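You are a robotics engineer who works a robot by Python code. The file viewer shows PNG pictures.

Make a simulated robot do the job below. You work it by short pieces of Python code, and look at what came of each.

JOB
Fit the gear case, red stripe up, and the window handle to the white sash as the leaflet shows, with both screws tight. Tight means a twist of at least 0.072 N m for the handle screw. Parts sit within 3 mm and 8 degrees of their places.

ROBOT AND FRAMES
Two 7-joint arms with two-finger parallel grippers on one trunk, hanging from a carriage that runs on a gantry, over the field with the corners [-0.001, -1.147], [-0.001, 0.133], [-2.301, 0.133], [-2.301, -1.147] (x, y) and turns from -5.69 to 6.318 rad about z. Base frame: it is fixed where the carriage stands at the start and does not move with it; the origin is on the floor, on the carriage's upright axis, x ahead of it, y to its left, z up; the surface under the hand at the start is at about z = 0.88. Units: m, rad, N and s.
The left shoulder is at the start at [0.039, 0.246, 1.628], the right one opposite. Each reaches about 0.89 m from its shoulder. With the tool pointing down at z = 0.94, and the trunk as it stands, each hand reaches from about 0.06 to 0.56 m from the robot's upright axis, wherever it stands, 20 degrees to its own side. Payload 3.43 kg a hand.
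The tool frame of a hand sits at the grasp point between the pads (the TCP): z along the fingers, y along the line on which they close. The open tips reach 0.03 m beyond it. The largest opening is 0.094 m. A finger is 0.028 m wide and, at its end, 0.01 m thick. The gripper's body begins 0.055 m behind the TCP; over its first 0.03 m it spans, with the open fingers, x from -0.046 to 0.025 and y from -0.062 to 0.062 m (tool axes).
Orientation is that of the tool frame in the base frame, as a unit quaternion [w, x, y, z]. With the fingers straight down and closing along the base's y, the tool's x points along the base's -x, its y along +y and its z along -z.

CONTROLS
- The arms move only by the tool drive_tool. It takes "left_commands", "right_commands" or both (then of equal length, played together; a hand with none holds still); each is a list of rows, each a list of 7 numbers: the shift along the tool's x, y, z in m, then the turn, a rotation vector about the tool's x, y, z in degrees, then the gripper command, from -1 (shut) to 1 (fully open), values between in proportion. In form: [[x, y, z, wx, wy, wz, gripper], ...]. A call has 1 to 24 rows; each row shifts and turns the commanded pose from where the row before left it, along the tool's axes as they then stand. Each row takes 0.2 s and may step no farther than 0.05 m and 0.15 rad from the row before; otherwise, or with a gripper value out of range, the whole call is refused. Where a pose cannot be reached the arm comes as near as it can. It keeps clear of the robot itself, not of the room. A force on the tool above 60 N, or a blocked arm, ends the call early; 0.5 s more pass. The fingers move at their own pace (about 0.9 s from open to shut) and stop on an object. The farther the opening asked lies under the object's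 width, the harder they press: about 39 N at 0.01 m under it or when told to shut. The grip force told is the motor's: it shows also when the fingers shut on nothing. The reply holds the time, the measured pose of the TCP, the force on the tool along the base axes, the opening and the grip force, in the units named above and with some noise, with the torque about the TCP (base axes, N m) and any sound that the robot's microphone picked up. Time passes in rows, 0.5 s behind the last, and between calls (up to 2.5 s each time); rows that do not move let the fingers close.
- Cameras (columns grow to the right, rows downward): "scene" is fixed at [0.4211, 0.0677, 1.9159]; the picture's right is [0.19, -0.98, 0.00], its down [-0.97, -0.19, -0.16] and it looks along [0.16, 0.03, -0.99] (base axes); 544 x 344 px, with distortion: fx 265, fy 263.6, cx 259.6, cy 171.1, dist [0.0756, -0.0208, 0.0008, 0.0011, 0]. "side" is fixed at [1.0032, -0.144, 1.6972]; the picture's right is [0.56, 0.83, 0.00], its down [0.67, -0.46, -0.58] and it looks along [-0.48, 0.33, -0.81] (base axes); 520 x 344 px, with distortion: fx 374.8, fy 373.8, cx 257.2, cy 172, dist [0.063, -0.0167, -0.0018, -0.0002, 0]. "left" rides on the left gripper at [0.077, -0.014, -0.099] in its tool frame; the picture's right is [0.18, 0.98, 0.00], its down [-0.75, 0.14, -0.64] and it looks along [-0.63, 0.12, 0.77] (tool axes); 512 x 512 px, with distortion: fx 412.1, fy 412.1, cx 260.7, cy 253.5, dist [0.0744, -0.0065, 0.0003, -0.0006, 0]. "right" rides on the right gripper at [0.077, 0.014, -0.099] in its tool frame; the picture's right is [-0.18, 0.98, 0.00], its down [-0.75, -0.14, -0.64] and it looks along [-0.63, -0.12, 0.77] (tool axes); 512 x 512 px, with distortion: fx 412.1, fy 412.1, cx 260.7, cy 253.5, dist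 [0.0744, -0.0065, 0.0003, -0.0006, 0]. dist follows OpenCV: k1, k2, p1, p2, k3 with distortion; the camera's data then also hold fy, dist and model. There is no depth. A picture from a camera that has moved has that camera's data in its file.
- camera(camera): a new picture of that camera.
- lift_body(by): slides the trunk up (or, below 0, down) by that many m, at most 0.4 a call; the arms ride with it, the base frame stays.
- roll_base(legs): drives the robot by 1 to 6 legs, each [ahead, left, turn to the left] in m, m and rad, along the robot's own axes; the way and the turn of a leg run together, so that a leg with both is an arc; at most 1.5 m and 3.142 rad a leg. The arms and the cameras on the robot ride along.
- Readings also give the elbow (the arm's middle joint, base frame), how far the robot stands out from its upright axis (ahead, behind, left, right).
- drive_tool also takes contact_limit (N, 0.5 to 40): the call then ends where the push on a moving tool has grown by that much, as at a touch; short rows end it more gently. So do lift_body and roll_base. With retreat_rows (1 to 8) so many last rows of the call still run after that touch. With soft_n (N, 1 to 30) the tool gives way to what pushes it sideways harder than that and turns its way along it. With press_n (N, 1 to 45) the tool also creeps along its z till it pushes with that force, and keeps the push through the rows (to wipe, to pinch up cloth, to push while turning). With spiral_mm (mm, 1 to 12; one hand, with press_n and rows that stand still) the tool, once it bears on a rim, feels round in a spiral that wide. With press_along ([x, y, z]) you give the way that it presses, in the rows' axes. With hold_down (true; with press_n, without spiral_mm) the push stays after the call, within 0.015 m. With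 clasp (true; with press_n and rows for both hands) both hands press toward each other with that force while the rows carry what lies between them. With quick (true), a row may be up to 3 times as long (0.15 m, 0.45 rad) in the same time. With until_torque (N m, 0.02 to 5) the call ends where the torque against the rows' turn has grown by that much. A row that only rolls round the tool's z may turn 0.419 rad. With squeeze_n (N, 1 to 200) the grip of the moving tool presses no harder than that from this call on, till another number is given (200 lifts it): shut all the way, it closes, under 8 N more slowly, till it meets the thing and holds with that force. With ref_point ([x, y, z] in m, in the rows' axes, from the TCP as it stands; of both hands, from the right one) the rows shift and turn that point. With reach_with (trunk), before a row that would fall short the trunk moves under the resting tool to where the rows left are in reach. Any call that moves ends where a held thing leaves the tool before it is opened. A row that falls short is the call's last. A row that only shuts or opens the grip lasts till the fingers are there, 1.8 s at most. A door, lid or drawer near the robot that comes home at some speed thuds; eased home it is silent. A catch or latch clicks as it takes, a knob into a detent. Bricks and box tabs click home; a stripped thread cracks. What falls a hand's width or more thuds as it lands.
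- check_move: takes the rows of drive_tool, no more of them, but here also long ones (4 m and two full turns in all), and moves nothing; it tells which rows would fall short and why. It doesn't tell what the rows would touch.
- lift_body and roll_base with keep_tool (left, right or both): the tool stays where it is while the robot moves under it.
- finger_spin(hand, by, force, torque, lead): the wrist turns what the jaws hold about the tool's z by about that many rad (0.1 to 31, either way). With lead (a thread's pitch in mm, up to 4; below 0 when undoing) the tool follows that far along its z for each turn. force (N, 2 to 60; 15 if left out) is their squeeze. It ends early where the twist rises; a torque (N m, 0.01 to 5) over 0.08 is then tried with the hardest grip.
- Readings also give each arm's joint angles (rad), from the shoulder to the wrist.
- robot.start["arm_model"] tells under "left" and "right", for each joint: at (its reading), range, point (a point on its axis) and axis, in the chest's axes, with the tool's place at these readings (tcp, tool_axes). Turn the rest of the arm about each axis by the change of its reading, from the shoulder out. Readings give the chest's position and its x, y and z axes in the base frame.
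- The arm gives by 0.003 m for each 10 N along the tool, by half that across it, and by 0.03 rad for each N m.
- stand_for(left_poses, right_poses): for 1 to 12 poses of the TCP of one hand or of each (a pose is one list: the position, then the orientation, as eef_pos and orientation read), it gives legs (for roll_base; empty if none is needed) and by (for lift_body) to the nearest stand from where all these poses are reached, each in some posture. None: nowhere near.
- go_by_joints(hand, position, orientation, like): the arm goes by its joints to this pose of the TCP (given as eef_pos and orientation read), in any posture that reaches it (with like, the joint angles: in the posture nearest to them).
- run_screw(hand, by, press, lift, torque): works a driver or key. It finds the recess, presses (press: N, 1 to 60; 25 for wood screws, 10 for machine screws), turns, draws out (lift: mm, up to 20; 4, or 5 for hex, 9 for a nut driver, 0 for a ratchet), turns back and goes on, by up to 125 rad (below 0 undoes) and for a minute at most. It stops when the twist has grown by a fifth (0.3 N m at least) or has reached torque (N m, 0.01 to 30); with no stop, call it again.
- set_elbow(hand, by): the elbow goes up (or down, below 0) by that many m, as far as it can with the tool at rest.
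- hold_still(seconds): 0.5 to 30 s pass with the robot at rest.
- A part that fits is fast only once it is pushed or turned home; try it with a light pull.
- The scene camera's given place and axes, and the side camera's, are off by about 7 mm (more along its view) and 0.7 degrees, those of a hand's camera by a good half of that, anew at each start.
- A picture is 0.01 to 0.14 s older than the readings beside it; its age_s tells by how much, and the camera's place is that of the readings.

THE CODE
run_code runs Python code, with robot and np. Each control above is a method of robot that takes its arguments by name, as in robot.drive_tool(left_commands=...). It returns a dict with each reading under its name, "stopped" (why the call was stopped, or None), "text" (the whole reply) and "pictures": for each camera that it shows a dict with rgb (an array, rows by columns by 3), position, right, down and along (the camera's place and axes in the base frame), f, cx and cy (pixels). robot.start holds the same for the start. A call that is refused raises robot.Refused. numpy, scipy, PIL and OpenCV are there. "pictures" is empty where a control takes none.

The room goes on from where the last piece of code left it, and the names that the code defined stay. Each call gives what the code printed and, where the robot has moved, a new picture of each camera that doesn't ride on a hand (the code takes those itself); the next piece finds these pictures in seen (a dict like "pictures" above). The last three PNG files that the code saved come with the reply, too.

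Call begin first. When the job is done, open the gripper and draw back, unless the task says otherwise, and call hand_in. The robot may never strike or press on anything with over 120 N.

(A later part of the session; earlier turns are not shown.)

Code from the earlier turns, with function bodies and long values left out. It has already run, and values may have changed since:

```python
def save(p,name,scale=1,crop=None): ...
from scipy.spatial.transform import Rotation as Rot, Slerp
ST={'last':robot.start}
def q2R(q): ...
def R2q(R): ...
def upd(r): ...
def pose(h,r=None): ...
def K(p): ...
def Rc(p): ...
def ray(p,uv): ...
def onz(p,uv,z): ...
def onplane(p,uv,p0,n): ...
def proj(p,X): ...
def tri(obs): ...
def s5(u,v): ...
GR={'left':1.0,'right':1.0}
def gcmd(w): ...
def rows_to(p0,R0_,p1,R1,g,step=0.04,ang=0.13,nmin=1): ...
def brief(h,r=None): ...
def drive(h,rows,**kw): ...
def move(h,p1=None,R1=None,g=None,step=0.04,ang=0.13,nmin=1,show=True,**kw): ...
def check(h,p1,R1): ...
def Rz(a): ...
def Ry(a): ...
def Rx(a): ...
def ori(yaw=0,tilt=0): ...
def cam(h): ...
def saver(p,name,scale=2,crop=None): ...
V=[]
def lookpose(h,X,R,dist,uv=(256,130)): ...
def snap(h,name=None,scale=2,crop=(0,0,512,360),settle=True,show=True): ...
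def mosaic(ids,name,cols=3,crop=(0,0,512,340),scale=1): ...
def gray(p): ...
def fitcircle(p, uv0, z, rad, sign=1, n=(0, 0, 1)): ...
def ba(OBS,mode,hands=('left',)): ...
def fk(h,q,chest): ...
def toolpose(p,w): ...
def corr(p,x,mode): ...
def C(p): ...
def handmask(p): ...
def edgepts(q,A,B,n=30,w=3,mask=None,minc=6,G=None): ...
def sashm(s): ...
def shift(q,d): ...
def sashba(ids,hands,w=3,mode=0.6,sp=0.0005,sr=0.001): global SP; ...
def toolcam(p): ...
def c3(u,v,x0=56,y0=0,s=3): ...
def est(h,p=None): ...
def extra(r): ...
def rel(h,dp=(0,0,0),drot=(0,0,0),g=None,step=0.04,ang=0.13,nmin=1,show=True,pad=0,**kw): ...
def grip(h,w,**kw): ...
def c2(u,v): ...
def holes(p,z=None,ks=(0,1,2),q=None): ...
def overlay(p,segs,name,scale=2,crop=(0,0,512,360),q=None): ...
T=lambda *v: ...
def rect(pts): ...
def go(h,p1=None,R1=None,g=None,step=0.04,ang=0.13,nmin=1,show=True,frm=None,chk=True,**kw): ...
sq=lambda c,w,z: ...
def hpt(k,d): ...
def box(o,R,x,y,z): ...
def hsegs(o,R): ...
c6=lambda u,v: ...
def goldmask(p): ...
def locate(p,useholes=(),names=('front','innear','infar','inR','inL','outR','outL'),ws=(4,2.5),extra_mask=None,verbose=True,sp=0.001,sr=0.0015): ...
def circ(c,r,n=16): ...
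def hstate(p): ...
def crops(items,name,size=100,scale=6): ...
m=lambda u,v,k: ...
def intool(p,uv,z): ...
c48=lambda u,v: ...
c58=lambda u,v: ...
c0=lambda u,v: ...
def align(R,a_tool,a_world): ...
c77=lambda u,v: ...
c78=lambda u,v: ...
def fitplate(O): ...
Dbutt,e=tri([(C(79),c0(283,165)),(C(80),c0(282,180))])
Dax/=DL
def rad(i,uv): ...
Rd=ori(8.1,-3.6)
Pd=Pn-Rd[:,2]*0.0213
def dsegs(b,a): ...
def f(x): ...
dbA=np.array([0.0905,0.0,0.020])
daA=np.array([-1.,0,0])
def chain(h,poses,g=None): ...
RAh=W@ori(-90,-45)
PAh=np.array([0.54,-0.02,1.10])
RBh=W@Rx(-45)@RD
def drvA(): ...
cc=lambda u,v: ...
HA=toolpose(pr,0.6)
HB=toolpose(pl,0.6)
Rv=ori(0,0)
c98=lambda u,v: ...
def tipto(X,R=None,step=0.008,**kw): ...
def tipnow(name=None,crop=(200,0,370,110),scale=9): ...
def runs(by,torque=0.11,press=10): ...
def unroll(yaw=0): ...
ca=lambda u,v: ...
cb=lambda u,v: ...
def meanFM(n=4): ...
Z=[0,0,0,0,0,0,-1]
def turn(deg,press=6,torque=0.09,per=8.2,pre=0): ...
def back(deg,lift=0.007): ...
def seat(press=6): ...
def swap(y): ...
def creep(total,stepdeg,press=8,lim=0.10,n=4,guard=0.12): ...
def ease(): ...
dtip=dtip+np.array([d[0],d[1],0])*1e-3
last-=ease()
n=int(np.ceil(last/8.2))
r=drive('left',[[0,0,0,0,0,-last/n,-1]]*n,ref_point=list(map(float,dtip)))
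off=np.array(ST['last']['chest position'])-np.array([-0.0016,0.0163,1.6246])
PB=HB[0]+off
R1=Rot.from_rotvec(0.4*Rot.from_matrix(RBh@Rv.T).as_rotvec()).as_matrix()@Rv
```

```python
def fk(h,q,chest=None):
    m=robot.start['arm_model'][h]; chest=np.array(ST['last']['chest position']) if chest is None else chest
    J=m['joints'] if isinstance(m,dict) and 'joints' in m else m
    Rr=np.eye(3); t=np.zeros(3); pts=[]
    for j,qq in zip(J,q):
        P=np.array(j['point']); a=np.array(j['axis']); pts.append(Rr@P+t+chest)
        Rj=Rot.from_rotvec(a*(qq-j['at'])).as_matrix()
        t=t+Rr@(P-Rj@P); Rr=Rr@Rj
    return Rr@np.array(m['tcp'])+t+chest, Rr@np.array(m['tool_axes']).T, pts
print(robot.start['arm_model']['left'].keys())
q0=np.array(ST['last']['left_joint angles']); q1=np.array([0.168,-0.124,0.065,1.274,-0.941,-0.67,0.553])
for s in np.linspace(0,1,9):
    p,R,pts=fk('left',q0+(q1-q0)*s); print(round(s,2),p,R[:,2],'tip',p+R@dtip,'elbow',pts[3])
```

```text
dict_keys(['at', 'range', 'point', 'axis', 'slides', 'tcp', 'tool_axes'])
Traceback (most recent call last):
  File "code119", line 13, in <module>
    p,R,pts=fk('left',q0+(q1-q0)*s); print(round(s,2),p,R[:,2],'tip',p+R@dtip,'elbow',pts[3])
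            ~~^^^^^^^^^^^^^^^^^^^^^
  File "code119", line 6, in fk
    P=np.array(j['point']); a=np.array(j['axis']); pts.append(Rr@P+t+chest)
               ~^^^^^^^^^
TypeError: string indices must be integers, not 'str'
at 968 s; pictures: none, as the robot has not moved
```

```python
def fk(h,q,chest=None):
    m=robot.start['arm_model'][h]; chest=np.array(ST['last']['chest position']) if chest is None else chest
    Rr=np.eye(3); t=np.zeros(3); pts=[]
    for P,a,at,qq in zip(m['point'],m['axis'],m['at'],q):
        P=np.array(P); a=np.array(a); pts.append(Rr@P+t+chest)
        Rj=Rot.from_rotvec(a*(qq-at)).as_matrix()
        t=t+Rr@(P-Rj@P); Rr=Rr@Rj
    return Rr@np.array(m['tcp'])+t+chest, Rr@np.array(m['tool_axes']).T, pts
for s in np.linspace(0,1,9):
    p,R,pts=fk('left',q0+(q1-q0)*s); print(round(s,2),p,R[:,2],'tip',p+R@dtip,'elbow',pts[3])
```

```text
0.0 [0.3796 0.0512 1.151 ] [ 0.2129 -0.3043 -0.9285] tip [ 0.4152 -0.0008  0.9924] elbow [0.1757 0.3658 1.4776]
0.12 [ 0.3894 -0.0113  1.1751] [ 0.2369 -0.4224 -0.8749] tip [ 0.4291 -0.0834  1.0255] elbow [0.1705 0.3402 1.4471]
0.25 [ 0.3991 -0.0577  1.1999] [ 0.2591 -0.5245 -0.811 ] tip [ 0.4426 -0.1472  1.0612] elbow [0.1596 0.3148 1.4175]
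0.38 [ 0.4102 -0.0864  1.2205] [ 0.2833 -0.6056 -0.7437] tip [ 0.4579 -0.1897  1.0933] elbow [0.1432 0.2899 1.3896]
0.5 [ 0.4219 -0.0973  1.2316] [ 0.3111 -0.6632 -0.6807] tip [ 0.4743 -0.2104  1.115 ] elbow [0.1218 0.2657 1.364 ]
0.62 [ 0.4314 -0.0922  1.2286] [ 0.3414 -0.698  -0.6295] tip [ 0.489  -0.2113  1.1207] elbow [0.0959 0.242  1.3415]
0.75 [ 0.4343 -0.0742  1.2086] [ 0.3706 -0.7126 -0.5957] tip [ 0.4969 -0.1959  1.1066] elbow [0.0659 0.219  1.3225]
0.88 [ 0.4248 -0.0477  1.1715] [ 0.3934 -0.7117 -0.582 ] tip [ 0.4913 -0.1693  1.0718] elbow [0.0324 0.1963 1.3078]
1.0 [ 0.3975 -0.0177  1.1199] [ 0.4044 -0.7007 -0.5878] tip [ 0.4659 -0.1374  1.0192] elbow [-0.0039  0.1739  1.2979]
at 968 s; pictures: none, as the robot has not moved
```

```python
r=upd(robot.go_by_joints(hand='left',position=list(map(float,PB)),orientation=list(map(float,R2q(RBh))),like=list(map(float,q1)))); extra(r); brief('left'); print(r['left_joint angles'],r['left_elbow'])
PA=HA[0]+off
PAb=PA-0.08*RAh[:,2]
q0=np.array(ST['last']['right_joint angles']); q1r=np.array([0.15,-0.17,0.38,1.4,-1.28,-0.82,2.17])
print(PAb)
for s in np.linspace(0,1,9):
    p,R,pts=fk('right',q0+(q1r-q0)*s); print(round(s,2),p,R[:,2],'elbow',pts[3])
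```

```text
left p [ 0.3974 -0.0212  1.1193] z [ 0.406  -0.7045 -0.5821] y [ 0.4063  0.7097 -0.5756] F [-0.3, -0.7, -0.3] M [0.02, -0.01, -0.03] gap 0.0295 33.9 stop None
[0.164, -0.11, 0.045, 1.276, -0.935, -0.646, 0.569] [-0.0056, 0.1766, 1.2993]
[ 0.3792 -0.1267  1.1468]
0.0 [ 0.3398 -0.2987  1.1195] [ 0.2548  0.0007 -0.967 ] elbow [ 0.0324 -0.4751  1.3755]
0.12 [ 0.3581 -0.2634  1.1305] [ 0.2751  0.1108 -0.955 ] elbow [ 0.0332 -0.4478  1.3566]
0.25 [ 0.3724 -0.2334  1.141 ] [ 0.2923  0.2182 -0.9311] elbow [ 0.0318 -0.4192  1.34  ]
0.38 [ 0.3829 -0.2084  1.1497] [ 0.3077  0.3208 -0.8958] elbow [ 0.0285 -0.3895  1.3258]
0.5 [ 0.3897 -0.1878  1.1556] [ 0.3225  0.4166 -0.85  ] elbow [ 0.0232 -0.359   1.3142]
0.62 [ 0.3926 -0.1703  1.1579] [ 0.338   0.5039 -0.7949] elbow [ 0.0163 -0.3279  1.3053]
0.75 [ 0.3914 -0.155   1.1564] [ 0.3554  0.5812 -0.7321] elbow [ 0.0079 -0.2963  1.2994]
0.88 [ 0.3858 -0.1404  1.1509] [ 0.3754  0.6471 -0.6636] elbow [-0.0017 -0.2645  1.2964]
1.0 [ 0.3757 -0.1252  1.1421] [ 0.3988  0.7007 -0.5916] elbow [-0.0122 -0.2327  1.2966]
at 971 s; pictures: scene, side
```

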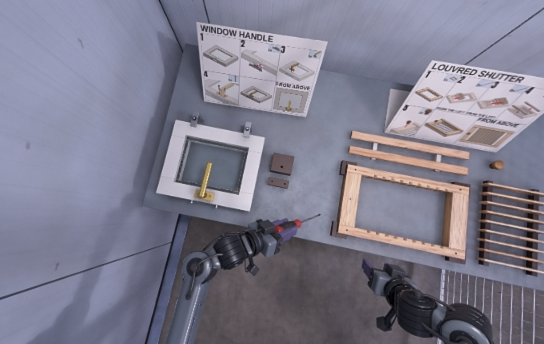

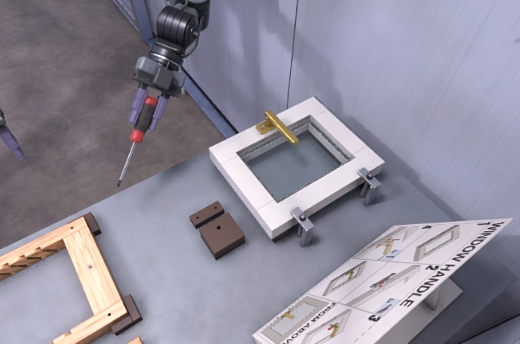

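```python
r=upd(robot.go_by_joints(hand='right',position=list(map(float,PAb)),orientation=list(map(float,R2q(RAh))),like=list(map(float,q1r)))); extra(r); brief('right'); print(r['right_joint angles'],r['right_elbow'])
pr=snap('right'); pl=snap('left')
save(pr,'a.png',2); save(pl,'b.png',2)
print(GR)
# driver as the left hand held it at the first handover, and now
pA,RA=HA; pB,RB=HB
print('then in left: butt',RB.T@(pA+RA@dbA-pB),'axis',RB.T@RA@daA,'tip',RB.T@(pA+RA@(dbA+0.208*daA)-pB),'now tip',dtip)
```

```text
right p [ 0.3792 -0.1267  1.1468] z [ 0.4055  0.7081 -0.578 ] y [ 0.8207 -0.0037  0.5713] F [-0.7, 0.1, 0.1] M [0.0, 0.03, 0.01] gap 0.0506 0.0 stop None
[0.155, -0.157, 0.368, 1.401, -1.286, -0.796, 2.203] [-0.0101, -0.2378, 1.2959]
view 188
view 189
{'left': -1.0, 'right': 0.06382978723404253}
then in left: butt [-0.0004  0.0011 -0.0384] axis [-0.0106  0.0012  0.9999] tip [-0.0026  0.0014  0.1696] now tip [ 0.0008 -0.0001  0.1707]
at 974 s; pictures: scene, side, a.png, b.png
```

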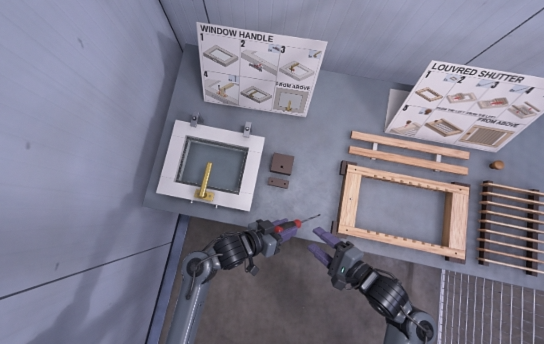

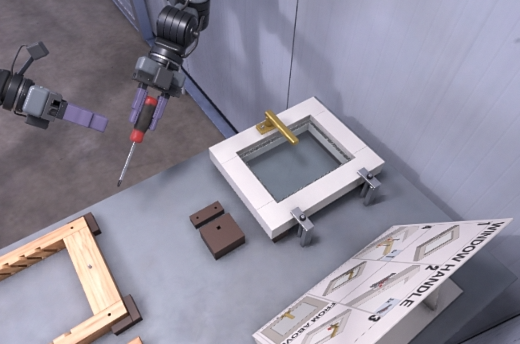

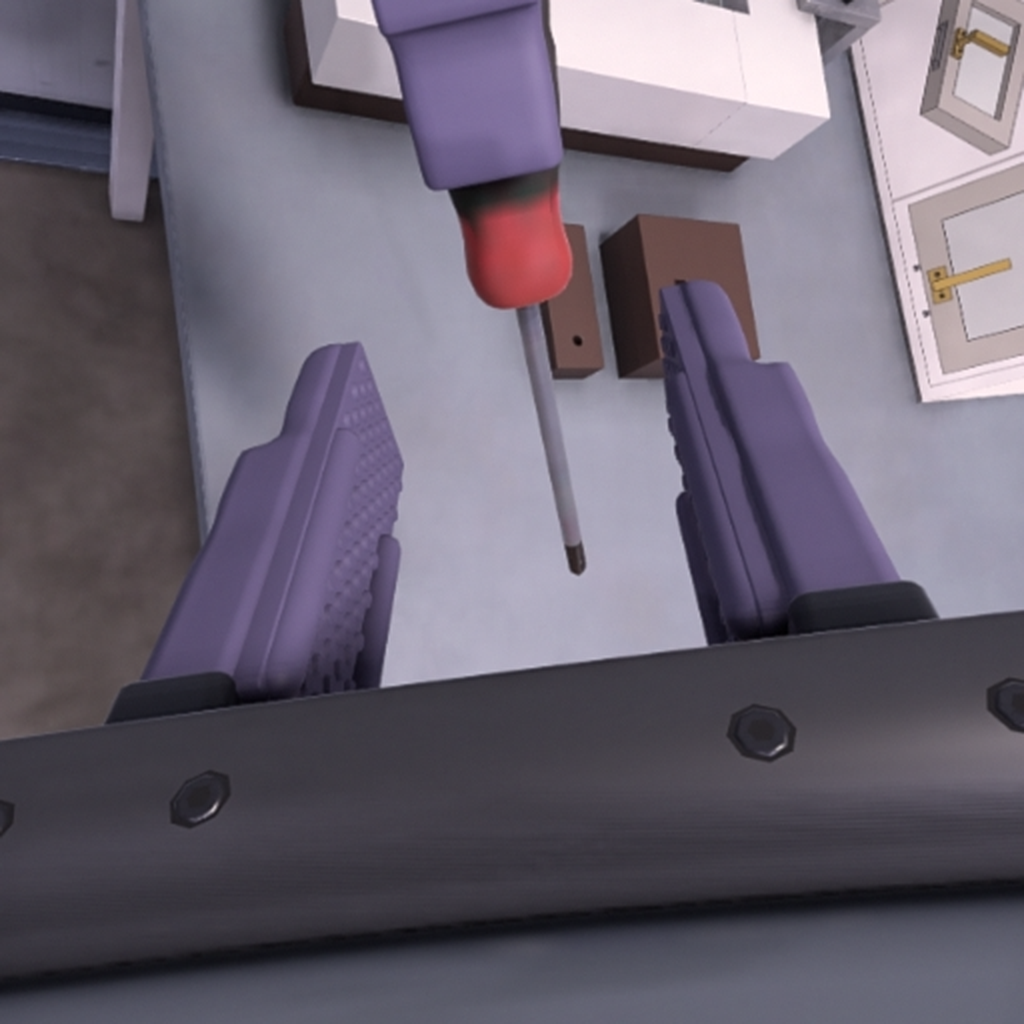

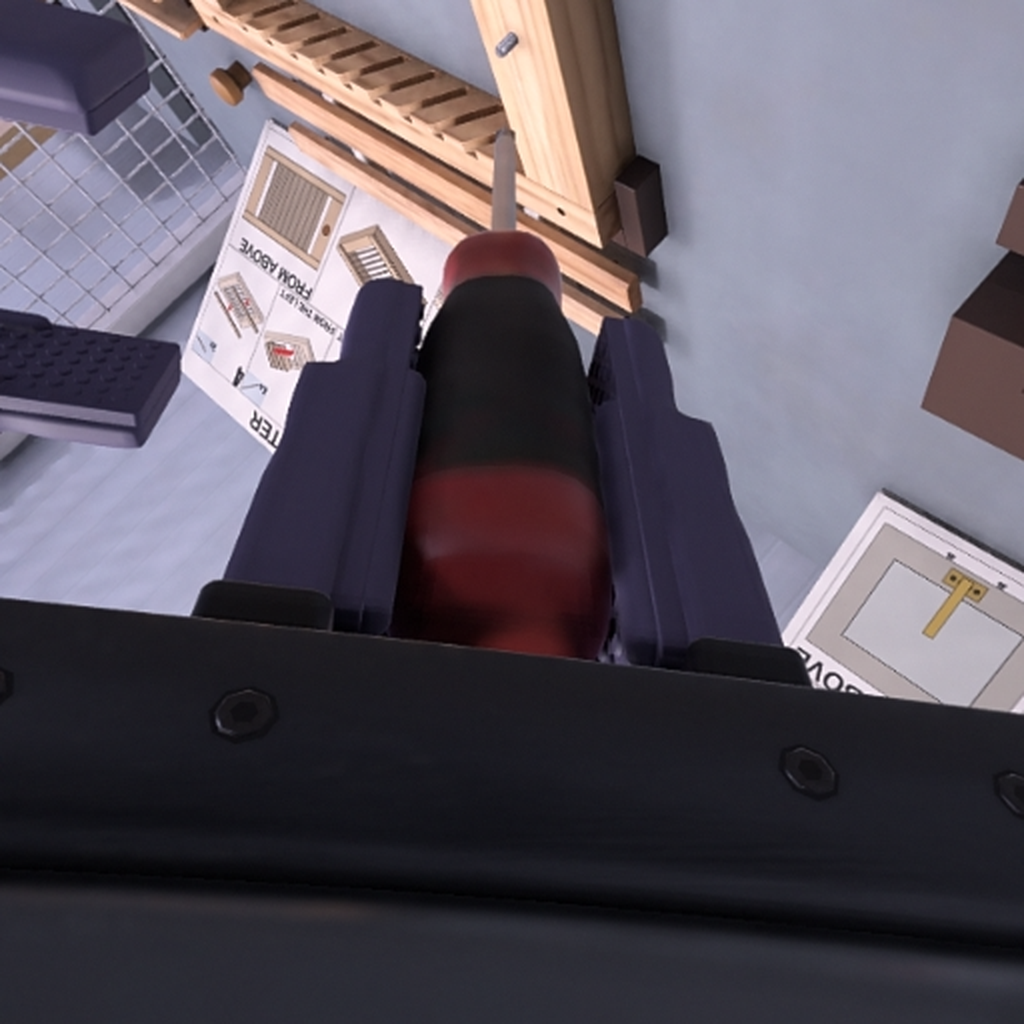

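```python
pB,RB=est('left'); pA,RA=est('right')
butt=pB+RB@np.array([-0.0002,0.0003,-0.0373]); tip=pB+RB@dtip
print('in right frame: butt',RA.T@(butt-pA),'tip',RA.T@(tip-pA))
q=toolcam(pr)
print('pred tip px',proj(q,RA.T@(tip-pA)),'seen',(578/2-0.25,574/2-0.25))
print('pred neck end px',proj(q,RA.T@(butt+(tip-butt)*0.105/0.208-pA)))
rel('right',0.04*RA[:,2],step=0.015,pad=1)
pr=snap('right')
from PIL import Image
Image.fromarray(np.hstack([pr['rgb'],V[95]['rgb'],V[93]['rgb']])).save('a.png')
```

```text
in right frame: butt [ 0.0891 -0.002   0.0998] tip [-0.1189 -0.0029  0.0999]
pred tip px [287.8535 285.2939] seen (288.75, 286.75)
pred neck end px [260.7276 145.8653]
right p [ 0.3956 -0.0989  1.1232] z [ 0.4051  0.7088 -0.5776] y [ 0.8202 -0.0026  0.572 ] F [0.1, -0.3, 0.2] M [0.01, 0.03, 0.02] gap 0.0506 0.0 stop None
view 190
at 976 s; pictures: scene, side, a.png
```

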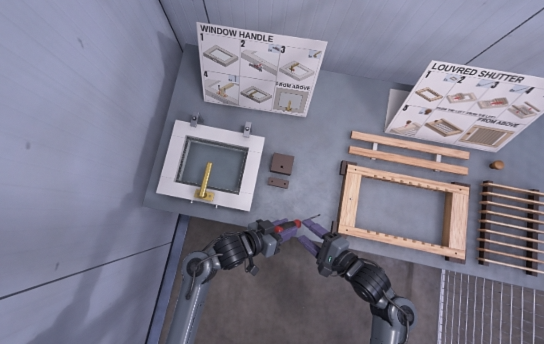

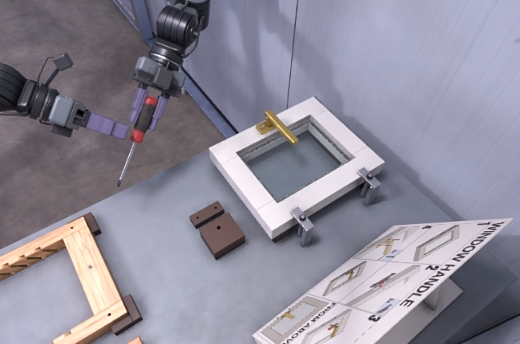

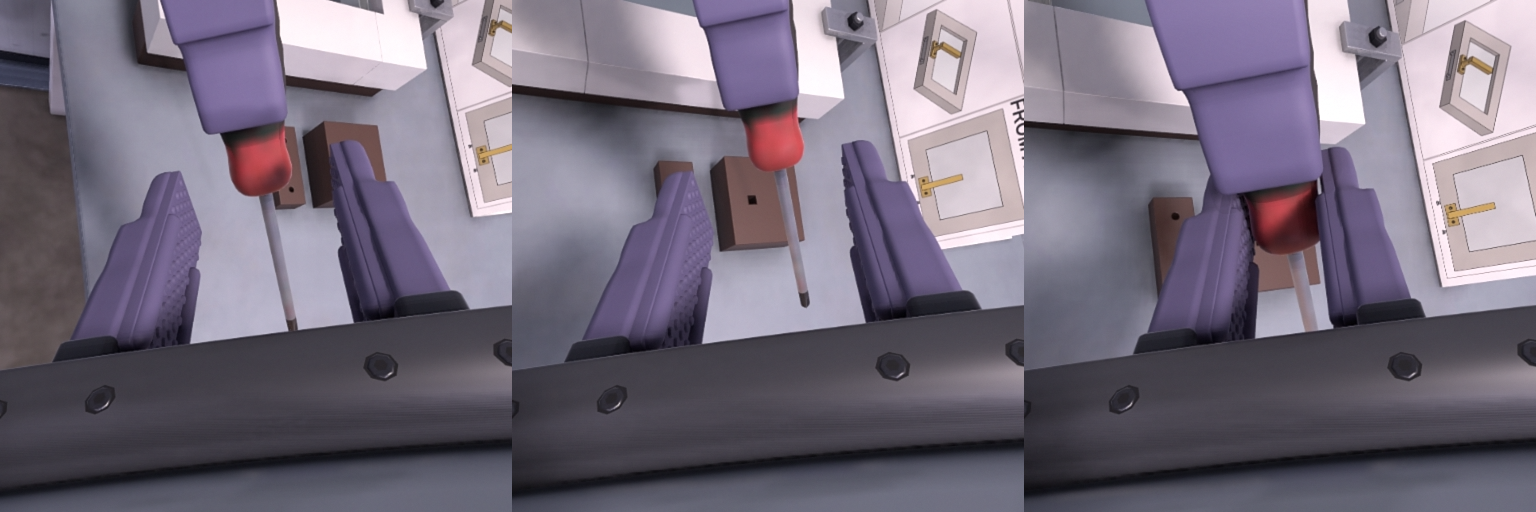

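```python
r=drive('right',[[-0.001,-0.002,0.004,0,0,0,GR['right']]]+[[0,0,0.006,0,0,0,GR['right']]]*6+[[0,0,0,0,0,0,GR['right']]],contact_limit=4); extra(r); brief('right')
pr=snap('right'); pl=snap('left')
Image.fromarray(np.vstack([np.hstack([pr['rgb'],V[93]['rgb']]),np.hstack([pl['rgb'],V[94]['rgb']])])).resize((1400,1400),Image.LANCZOS).save('a.png')
```

```text
right p [ 0.41   -0.0719  1.0989] z [ 0.407   0.7071 -0.5782] y [ 0.8199 -0.0038  0.5724] F [-0.3, -0.1, -0.7] M [0.03, 0.01, -0.01] gap 0.0506 0.0 stop None
view 191
view 192
at 979 s; pictures: scene, side, a.png
```

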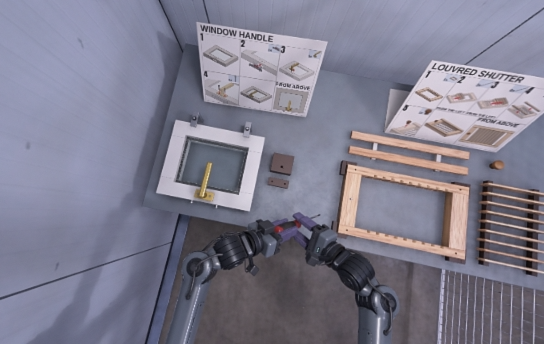

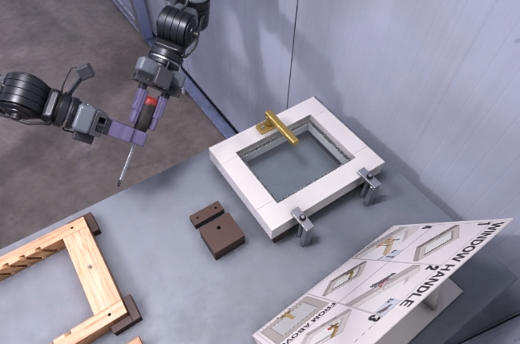

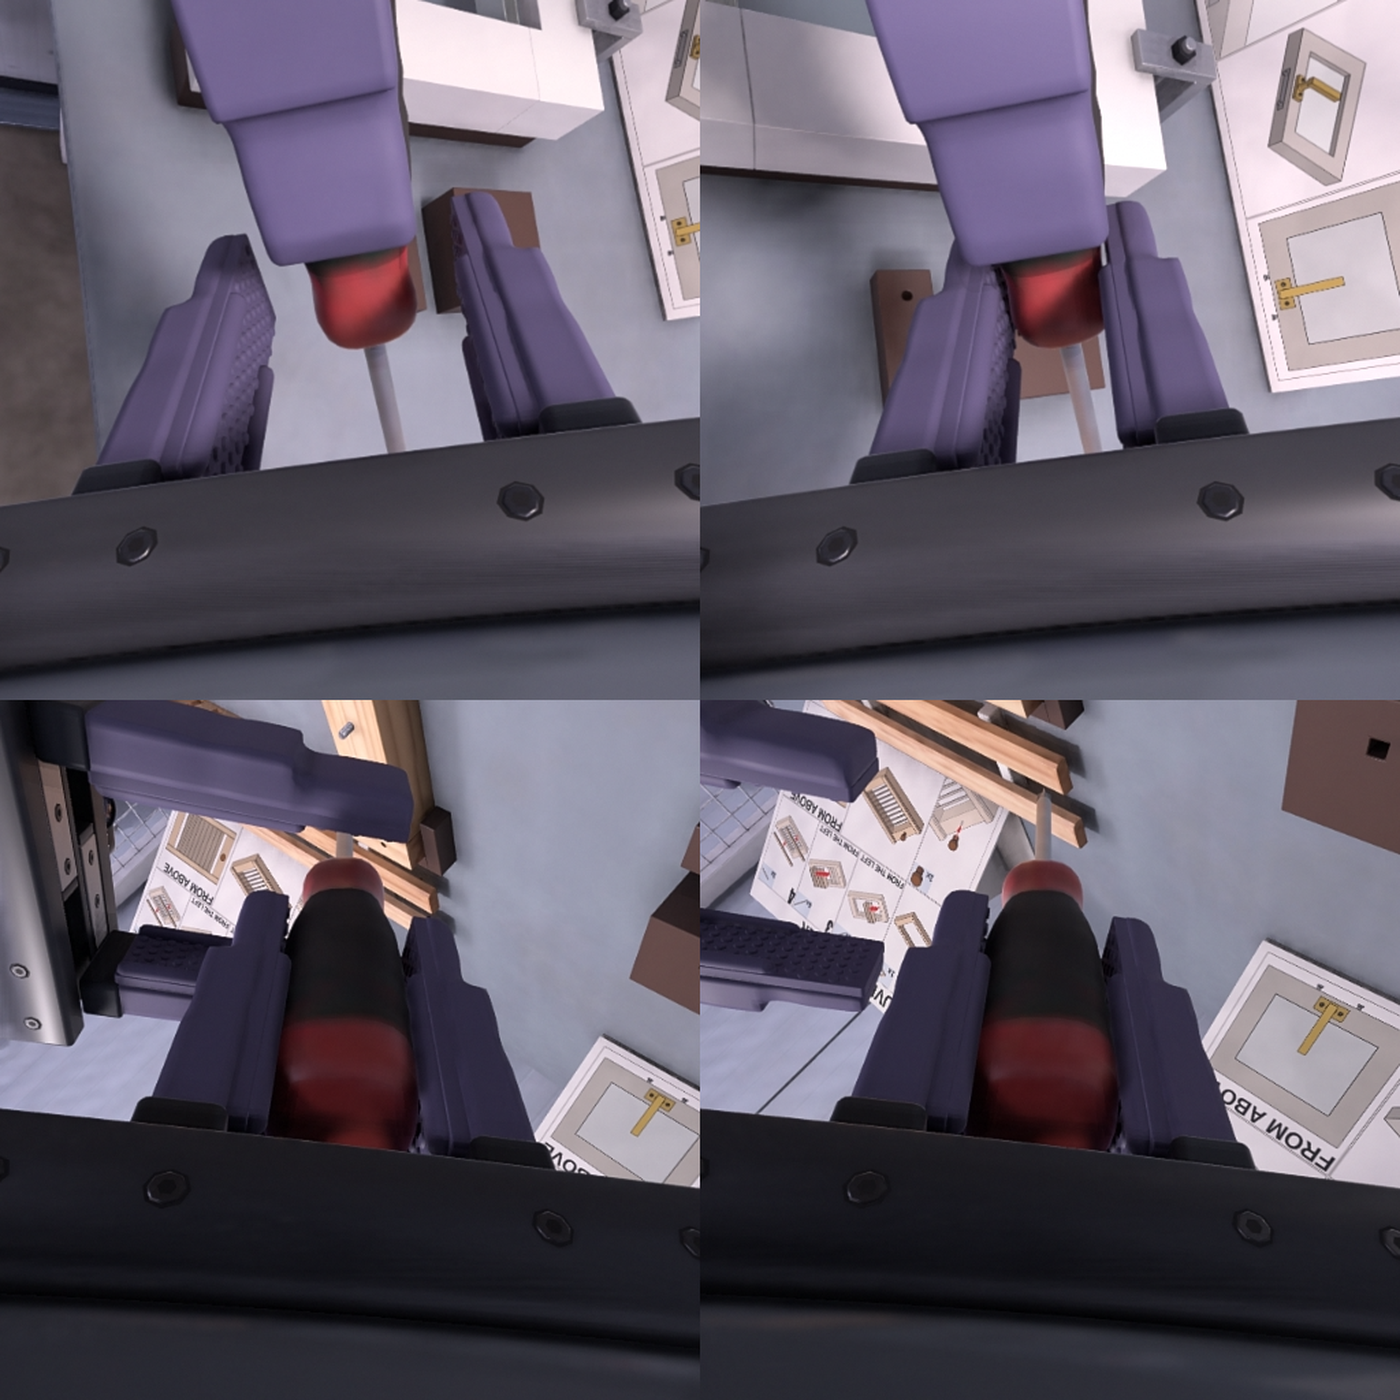

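```python
grip('right',0.033)
GR['right']=-1
r=drive('right',[[0,0,0,0,0,0,-1]]*1,squeeze_n=200); extra(r)
r=drive('right',[[0,0,0,0,0,0,-1]]*3); brief('right'); brief('left')
pr=snap('right'); pl=snap('left')
Image.fromarray(np.hstack([pr['rgb'],V[93]['rgb'],pl['rgb']])).save('a.png')
```

```text
right p [ 0.4097 -0.0716  1.0987] z [ 0.407   0.7071 -0.5782] y [ 0.8199 -0.0038  0.5724] F [0.0, -0.3, 1.2] M [-0.03, 0.01, 0.0] gap 0.0333 0.1 stop None
right p [ 0.4104 -0.0716  1.0992] z [ 0.407   0.7071 -0.5782] y [ 0.8199 -0.0038  0.5724] F [1.3, -0.4, 1.3] M [-0.02, 0.01, -0.03] gap 0.0267 39.3 stop None
left p [ 0.3973 -0.0212  1.1192] z [ 0.4031 -0.7063 -0.5819] y [ 0.4077  0.7079 -0.5768] F [-1.5, -0.5, -1.3] M [0.14, 0.02, -0.03] gap 0.0296 33.5 stop None
view 193
view 194
at 982 s; pictures: scene, side, a.png
```

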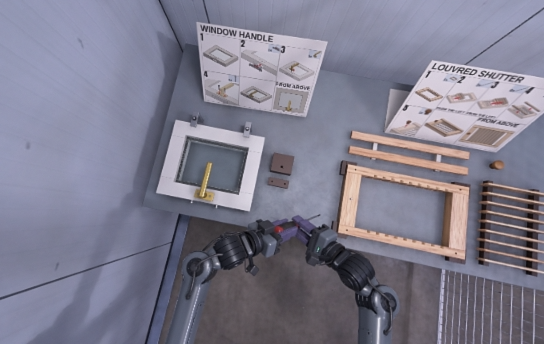

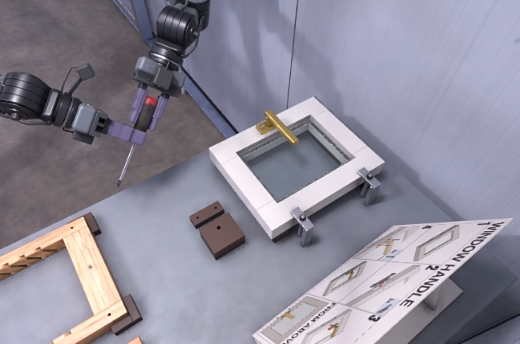

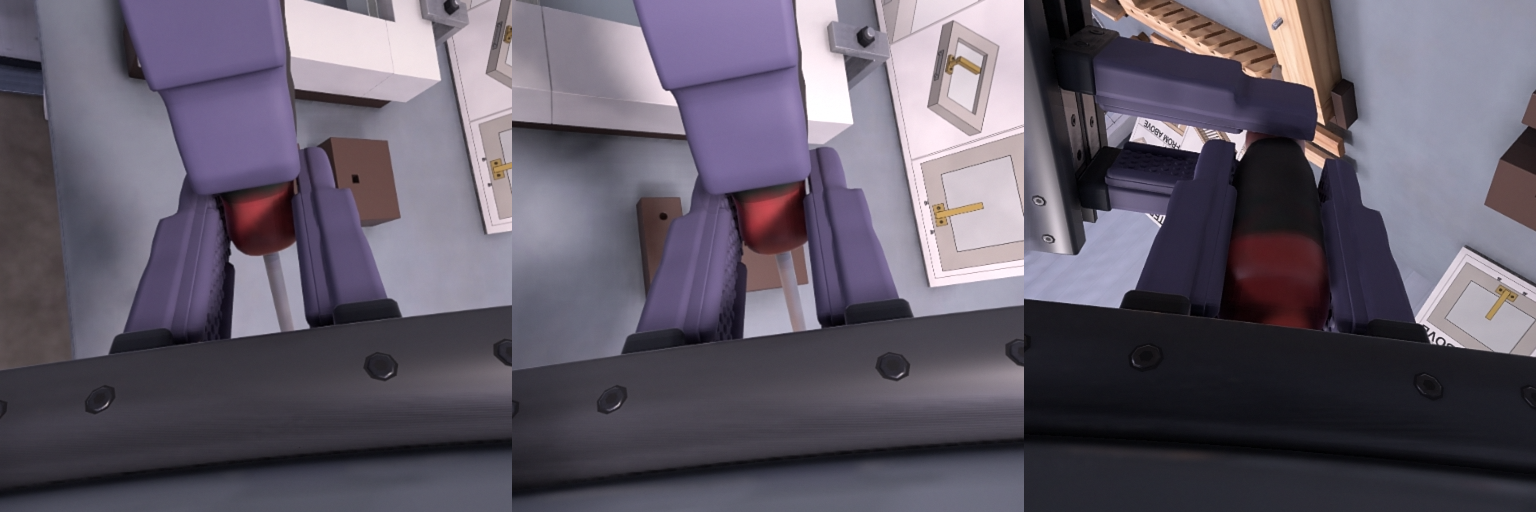

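```python
grip('left',0.046)
pr=snap('right'); a=pr['rgb']
r=drive('left',[[0,0,-0.01,0,0,0,GR['left']]]*3+[[0,0,-0.02,0,0,0,GR['left']]]*3+[[0,0,0,0,0,0,GR['left']]]); extra(r); brief('left'); brief('right')
print(r['left_joint angles'],r['left_elbow'])
pr=snap('right'); pl=snap('left')
Image.fromarray(np.hstack([pr['rgb'],V[87]['rgb'],pl['rgb']])).save('a.png')
```

```text
left p [ 0.3977 -0.0199  1.119 ] z [ 0.4042 -0.7105 -0.576 ] y [ 0.4083  0.7037 -0.5815] F [0.1, 1.3, 0.4] M [0.03, 0.02, -0.03] gap 0.0455 0.1 stop None
view 195
left p [0.3616 0.044  1.1719] z [ 0.4075 -0.707  -0.5781] y [ 0.4061  0.7072 -0.5787] F [0.0, 0.8, -0.2] M [0.0, 0.0, 0.02] gap 0.0455 0.0 stop None
right p [ 0.4103 -0.0718  1.0989] z [ 0.4084  0.7061 -0.5784] y [ 0.8191 -0.0039  0.5736] F [1.2, 0.1, -0.2] M [-0.02, 0.01, 0.04] gap 0.0267 39.4 stop None
[0.072, -0.04, 0.161, 1.569, -1.237, -0.686, 0.841] [-0.0352, 0.2064, 1.2897]
view 196
view 197
at 986 s; pictures: scene, side, a.png
```

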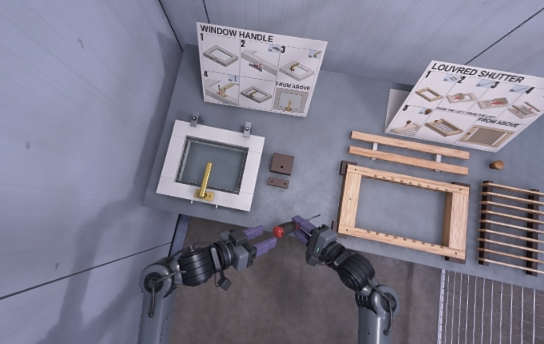

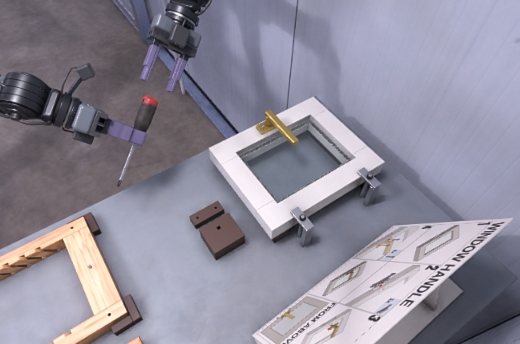

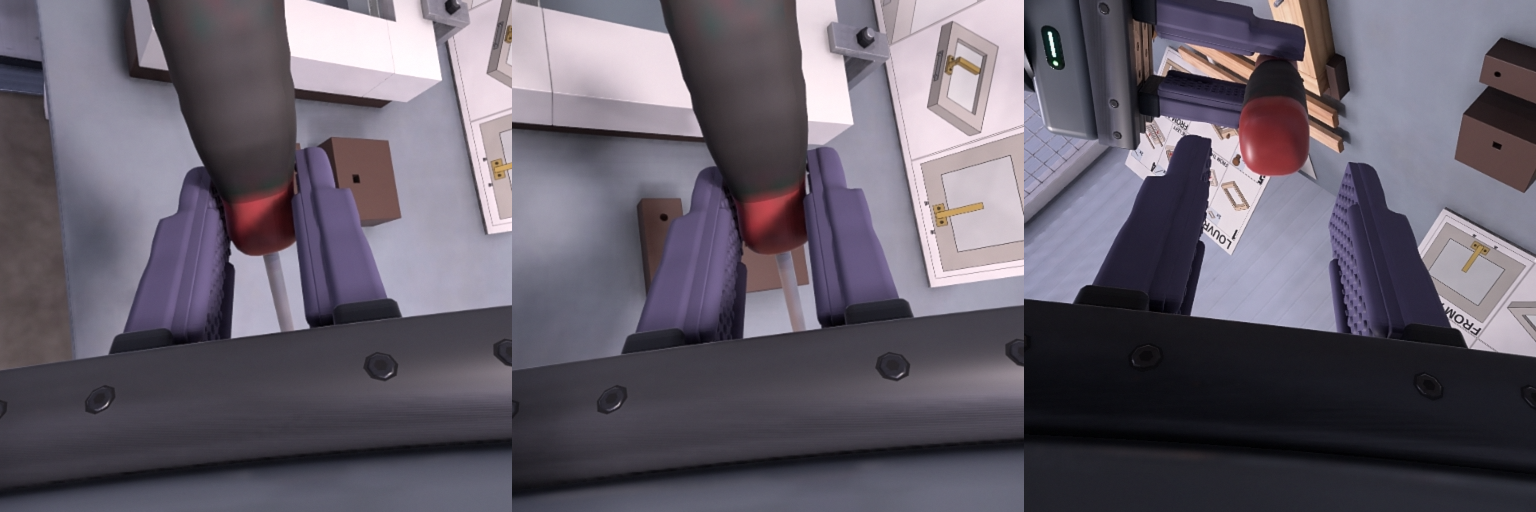

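```python
RL=ori(0,20); PL=np.array([0.27,0.17,1.19])
print(RL[:,2], check('left',PL,RL))
go('left',(0.33,0.12,1.19),None,step=0.025)
go('left',PL,RL,step=0.025,ang=0.1); print(ST['last']['left_joint angles'],ST['last']['left_elbow'])
PR=np.array([0.5108,-0.1067,1.10])+off
go('right',PR,Rd,step=0.02,ang=0.09); print(ST['last']['right_joint angles'],ST['last']['right_elbow'])
pr=snap('right'); save(pr,'a.png',2)
```

```text
[ 0.342   0.     -0.9397] every row is in reach
left p [0.3297 0.1189 1.191 ] z [ 0.4033 -0.7098 -0.5775] y [ 0.4056  0.7044 -0.5825] F [0.1, 0.0, -0.2] M [0.02, 0.0, -0.01] gap 0.0455 0.1 stop None
   err mm [-0.9078 -1.2123  0.5807] deg [-0.1117  0.0619 -0.0295]
left p [0.2712 0.1732 1.1906] z [ 0.3426  0.     -0.9395] y [0. 1. 0.] F [0.1, -0.2, -0.8] M [0.0, 0.02, -0.03] gap 0.0455 0.0 stop None
   err mm [-0.6485  2.2384  0.0416] deg [-0.0407 -0.0726  0.0247]
[0.49, 0.766, -0.862, 2.039, -1.459, -0.981, 2.412] [0.0526, 0.4289, 1.4046]
right p [ 0.3817 -0.1582  1.1001] z [-0.0572 -0.0122 -0.9983] y [-0.1438  0.9896 -0.0038] F [0.6, -0.3, 0.0] M [0.0, -0.02, 0.03] gap 0.0267 38.9 stop None
   err mm [-0.045  -0.4389  0.331 ] deg [-0.1671 -0.309   0.0656]
[0.637, 0.072, -0.408, 0.892, -1.443, -1.269, 1.573] [0.1342, -0.2932, 1.37]
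view 198
at 995 s; pictures: scene, side, a.png
```

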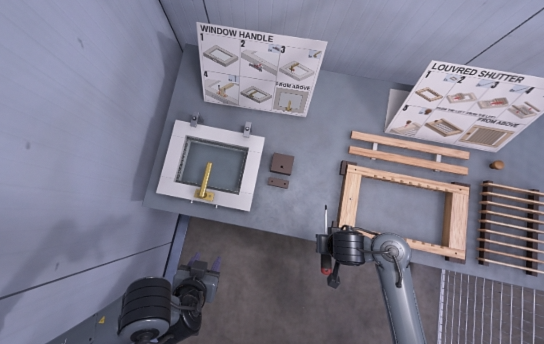

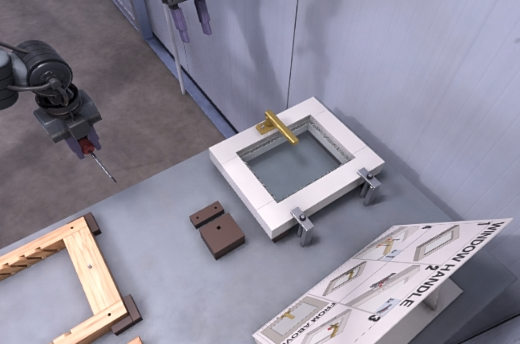

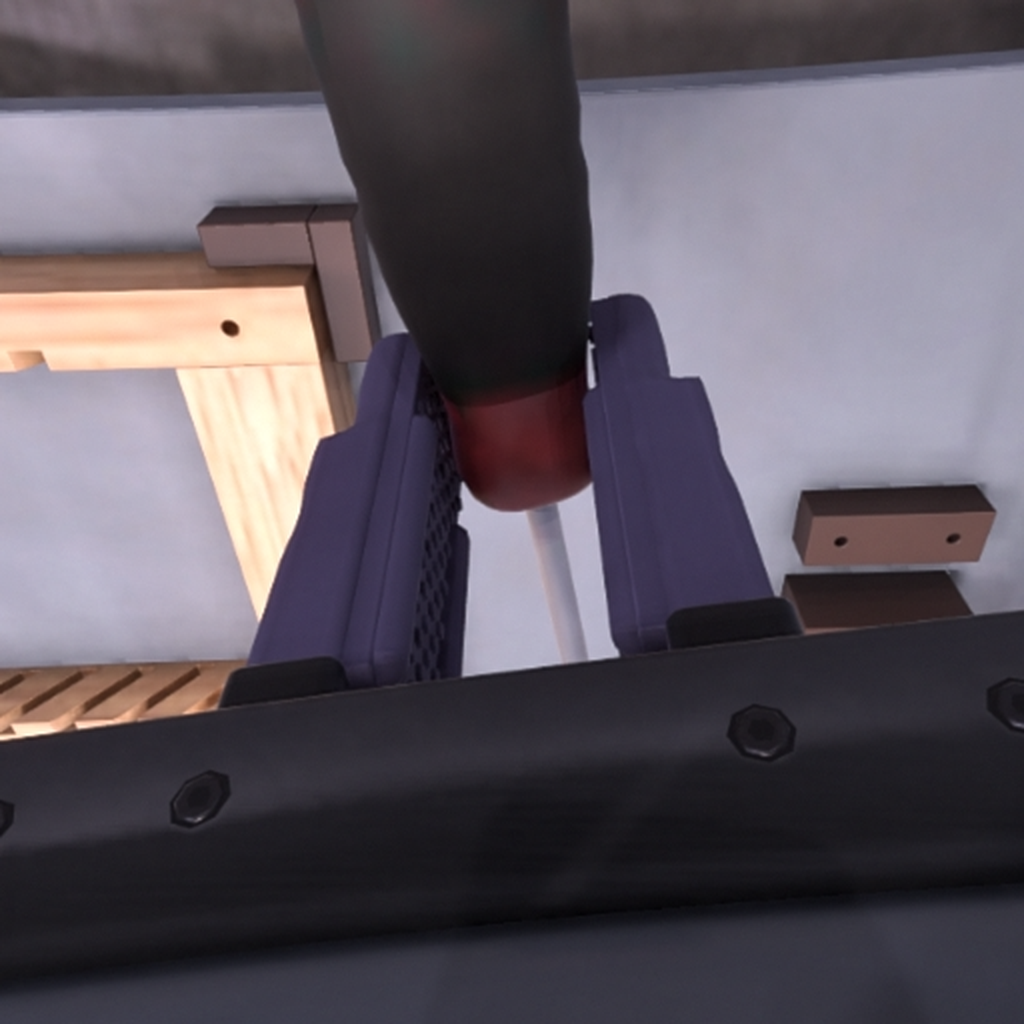

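```python
r=upd(robot.roll_base(legs=[[0.13,0,0]])); extra(r); print(r['robot x, y, heading'],r['stopped'],r['stands out'],r['left_elbow'])
r=upd(robot.lift_body(by=-0.068)); extra(r); brief('right'); brief('left')
print(chain('right',[((0.5108,-0.1067,1.0),Rd),((0.5108,-0.1067,0.908),Rd)]))
go('right',(0.5108,-0.1067,1.0),Rd,step=0.02)
go('right',(0.5108,-0.1067,0.935),Rd,step=0.015); print(ST['last']['right_joint angles'],ST['last']['right_elbow'])
pr=snap('right')
Image.fromarray(np.hstack([pr['rgb'],V[85]['rgb']])).resize((1536,768),Image.LANCZOS).save('a.png')
```

```text
[-0.0008, -0.0366, -0.001] None [0.579, 0.094, 0.544, 0.33] [0.1807, 0.429, 1.4045]
right p [ 0.5118 -0.1575  1.0322] z [-0.0594 -0.0102 -0.9982] y [-0.1398  0.9902 -0.0018] F [-0.1, -0.4, -1.4] M [0.01, -0.02, 0.0] gap 0.0267 39.2 stop None
left p [0.4006 0.1702 1.1226] z [ 0.3445 -0.0023 -0.9388] y [ 0.0023  1.     -0.0016] F [-0.9, 0.5, -0.5] M [0.0, -0.01, -0.01] gap 0.0455 0.0 stop None
every row is in reach
right p [ 0.5099 -0.1066  0.9987] z [-0.0553 -0.0119 -0.9984] y [-0.1398  0.9902 -0.0041] F [-1.3, 0.2, -1.6] M [0.02, -0.02, -0.02] gap 0.0267 38.9 stop None
   err mm [-0.5676  0.8559 -1.2507] deg [-0.149  -0.3072  0.0243]
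right p [ 0.5119 -0.1063  0.9352] z [-0.0617 -0.0064 -0.9981] y [-0.1416  0.9899  0.0024] F [0.2, -0.5, 0.7] M [-0.03, -0.01, -0.01] gap 0.0267 38.8 stop None
   err mm [0.6853 0.1205 0.5738] deg [ 0.1448  0.0499 -0.0413]
[0.702, -0.047, -0.672, 0.49, -0.826, -0.995, 1.138] [0.275, -0.2444, 1.3144]
view 199
at 1001 s; pictures: scene, side, a.png
```

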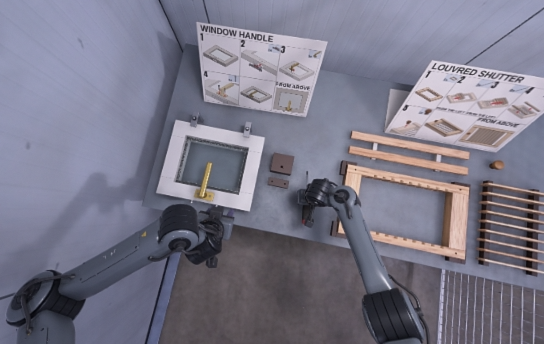

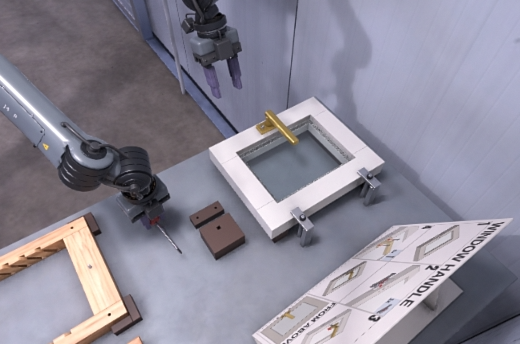

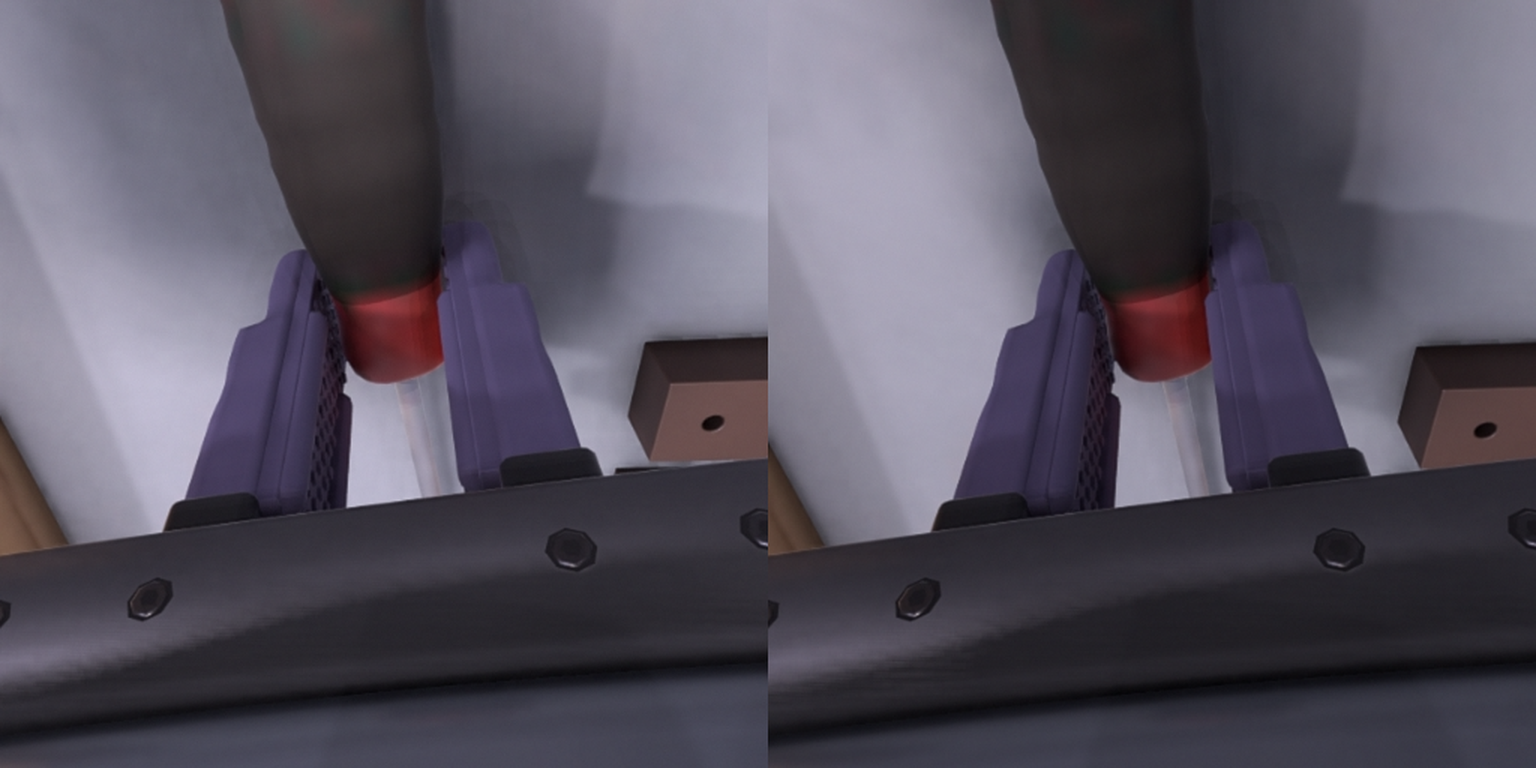

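```python
r=rel('right',(0,0,-0.018),step=0.006,contact_limit=3)
if not r['stopped']:
    r=rel('right',(0,0,-0.009),step=0.0008,contact_limit=2)
r=upd(robot.hold_still(seconds=0.5)); print(r['right_mean force'],r['right_moment'],r['right_eef_pos'])
pr=snap('right')
Image.fromarray(np.hstack([pr['rgb'],V[84]['rgb']])).resize((1536,768),Image.LANCZOS).save('a.png')
```

```text
right p [ 0.5114 -0.1075  0.9168] z [-0.0658 -0.0046 -0.9978] y [-0.1396  0.9902  0.0046] F [-0.3, 0.3, -0.7] M [-0.02, 0.0, 0.03] gap 0.0267 39.3 stop None
   >> stopped in row 10 (right hand): the force on the tool changed by as much as was asked; the commanded pose now lies on the row's line, as far along as the tool got
right p [ 0.5114 -0.1087  0.9105] z [-0.0637 -0.0065 -0.9979] y [-0.1397  0.9902  0.0025] F [0.0, 1.4, -0.2] M [-0.02, 0.0, -0.02] gap 0.0267 39.1 stop stopped in row 10 (right hand): the force on the tool changed by as much as was asked; the commanded pose now lies on the row's line, as far along as the tool got
[0.27, 0.41, 0.01] [0.02, 0.02, 0.0] [0.5114, -0.1087, 0.9105]
view 200
at 1005 s; pictures: scene, side, a.png
```

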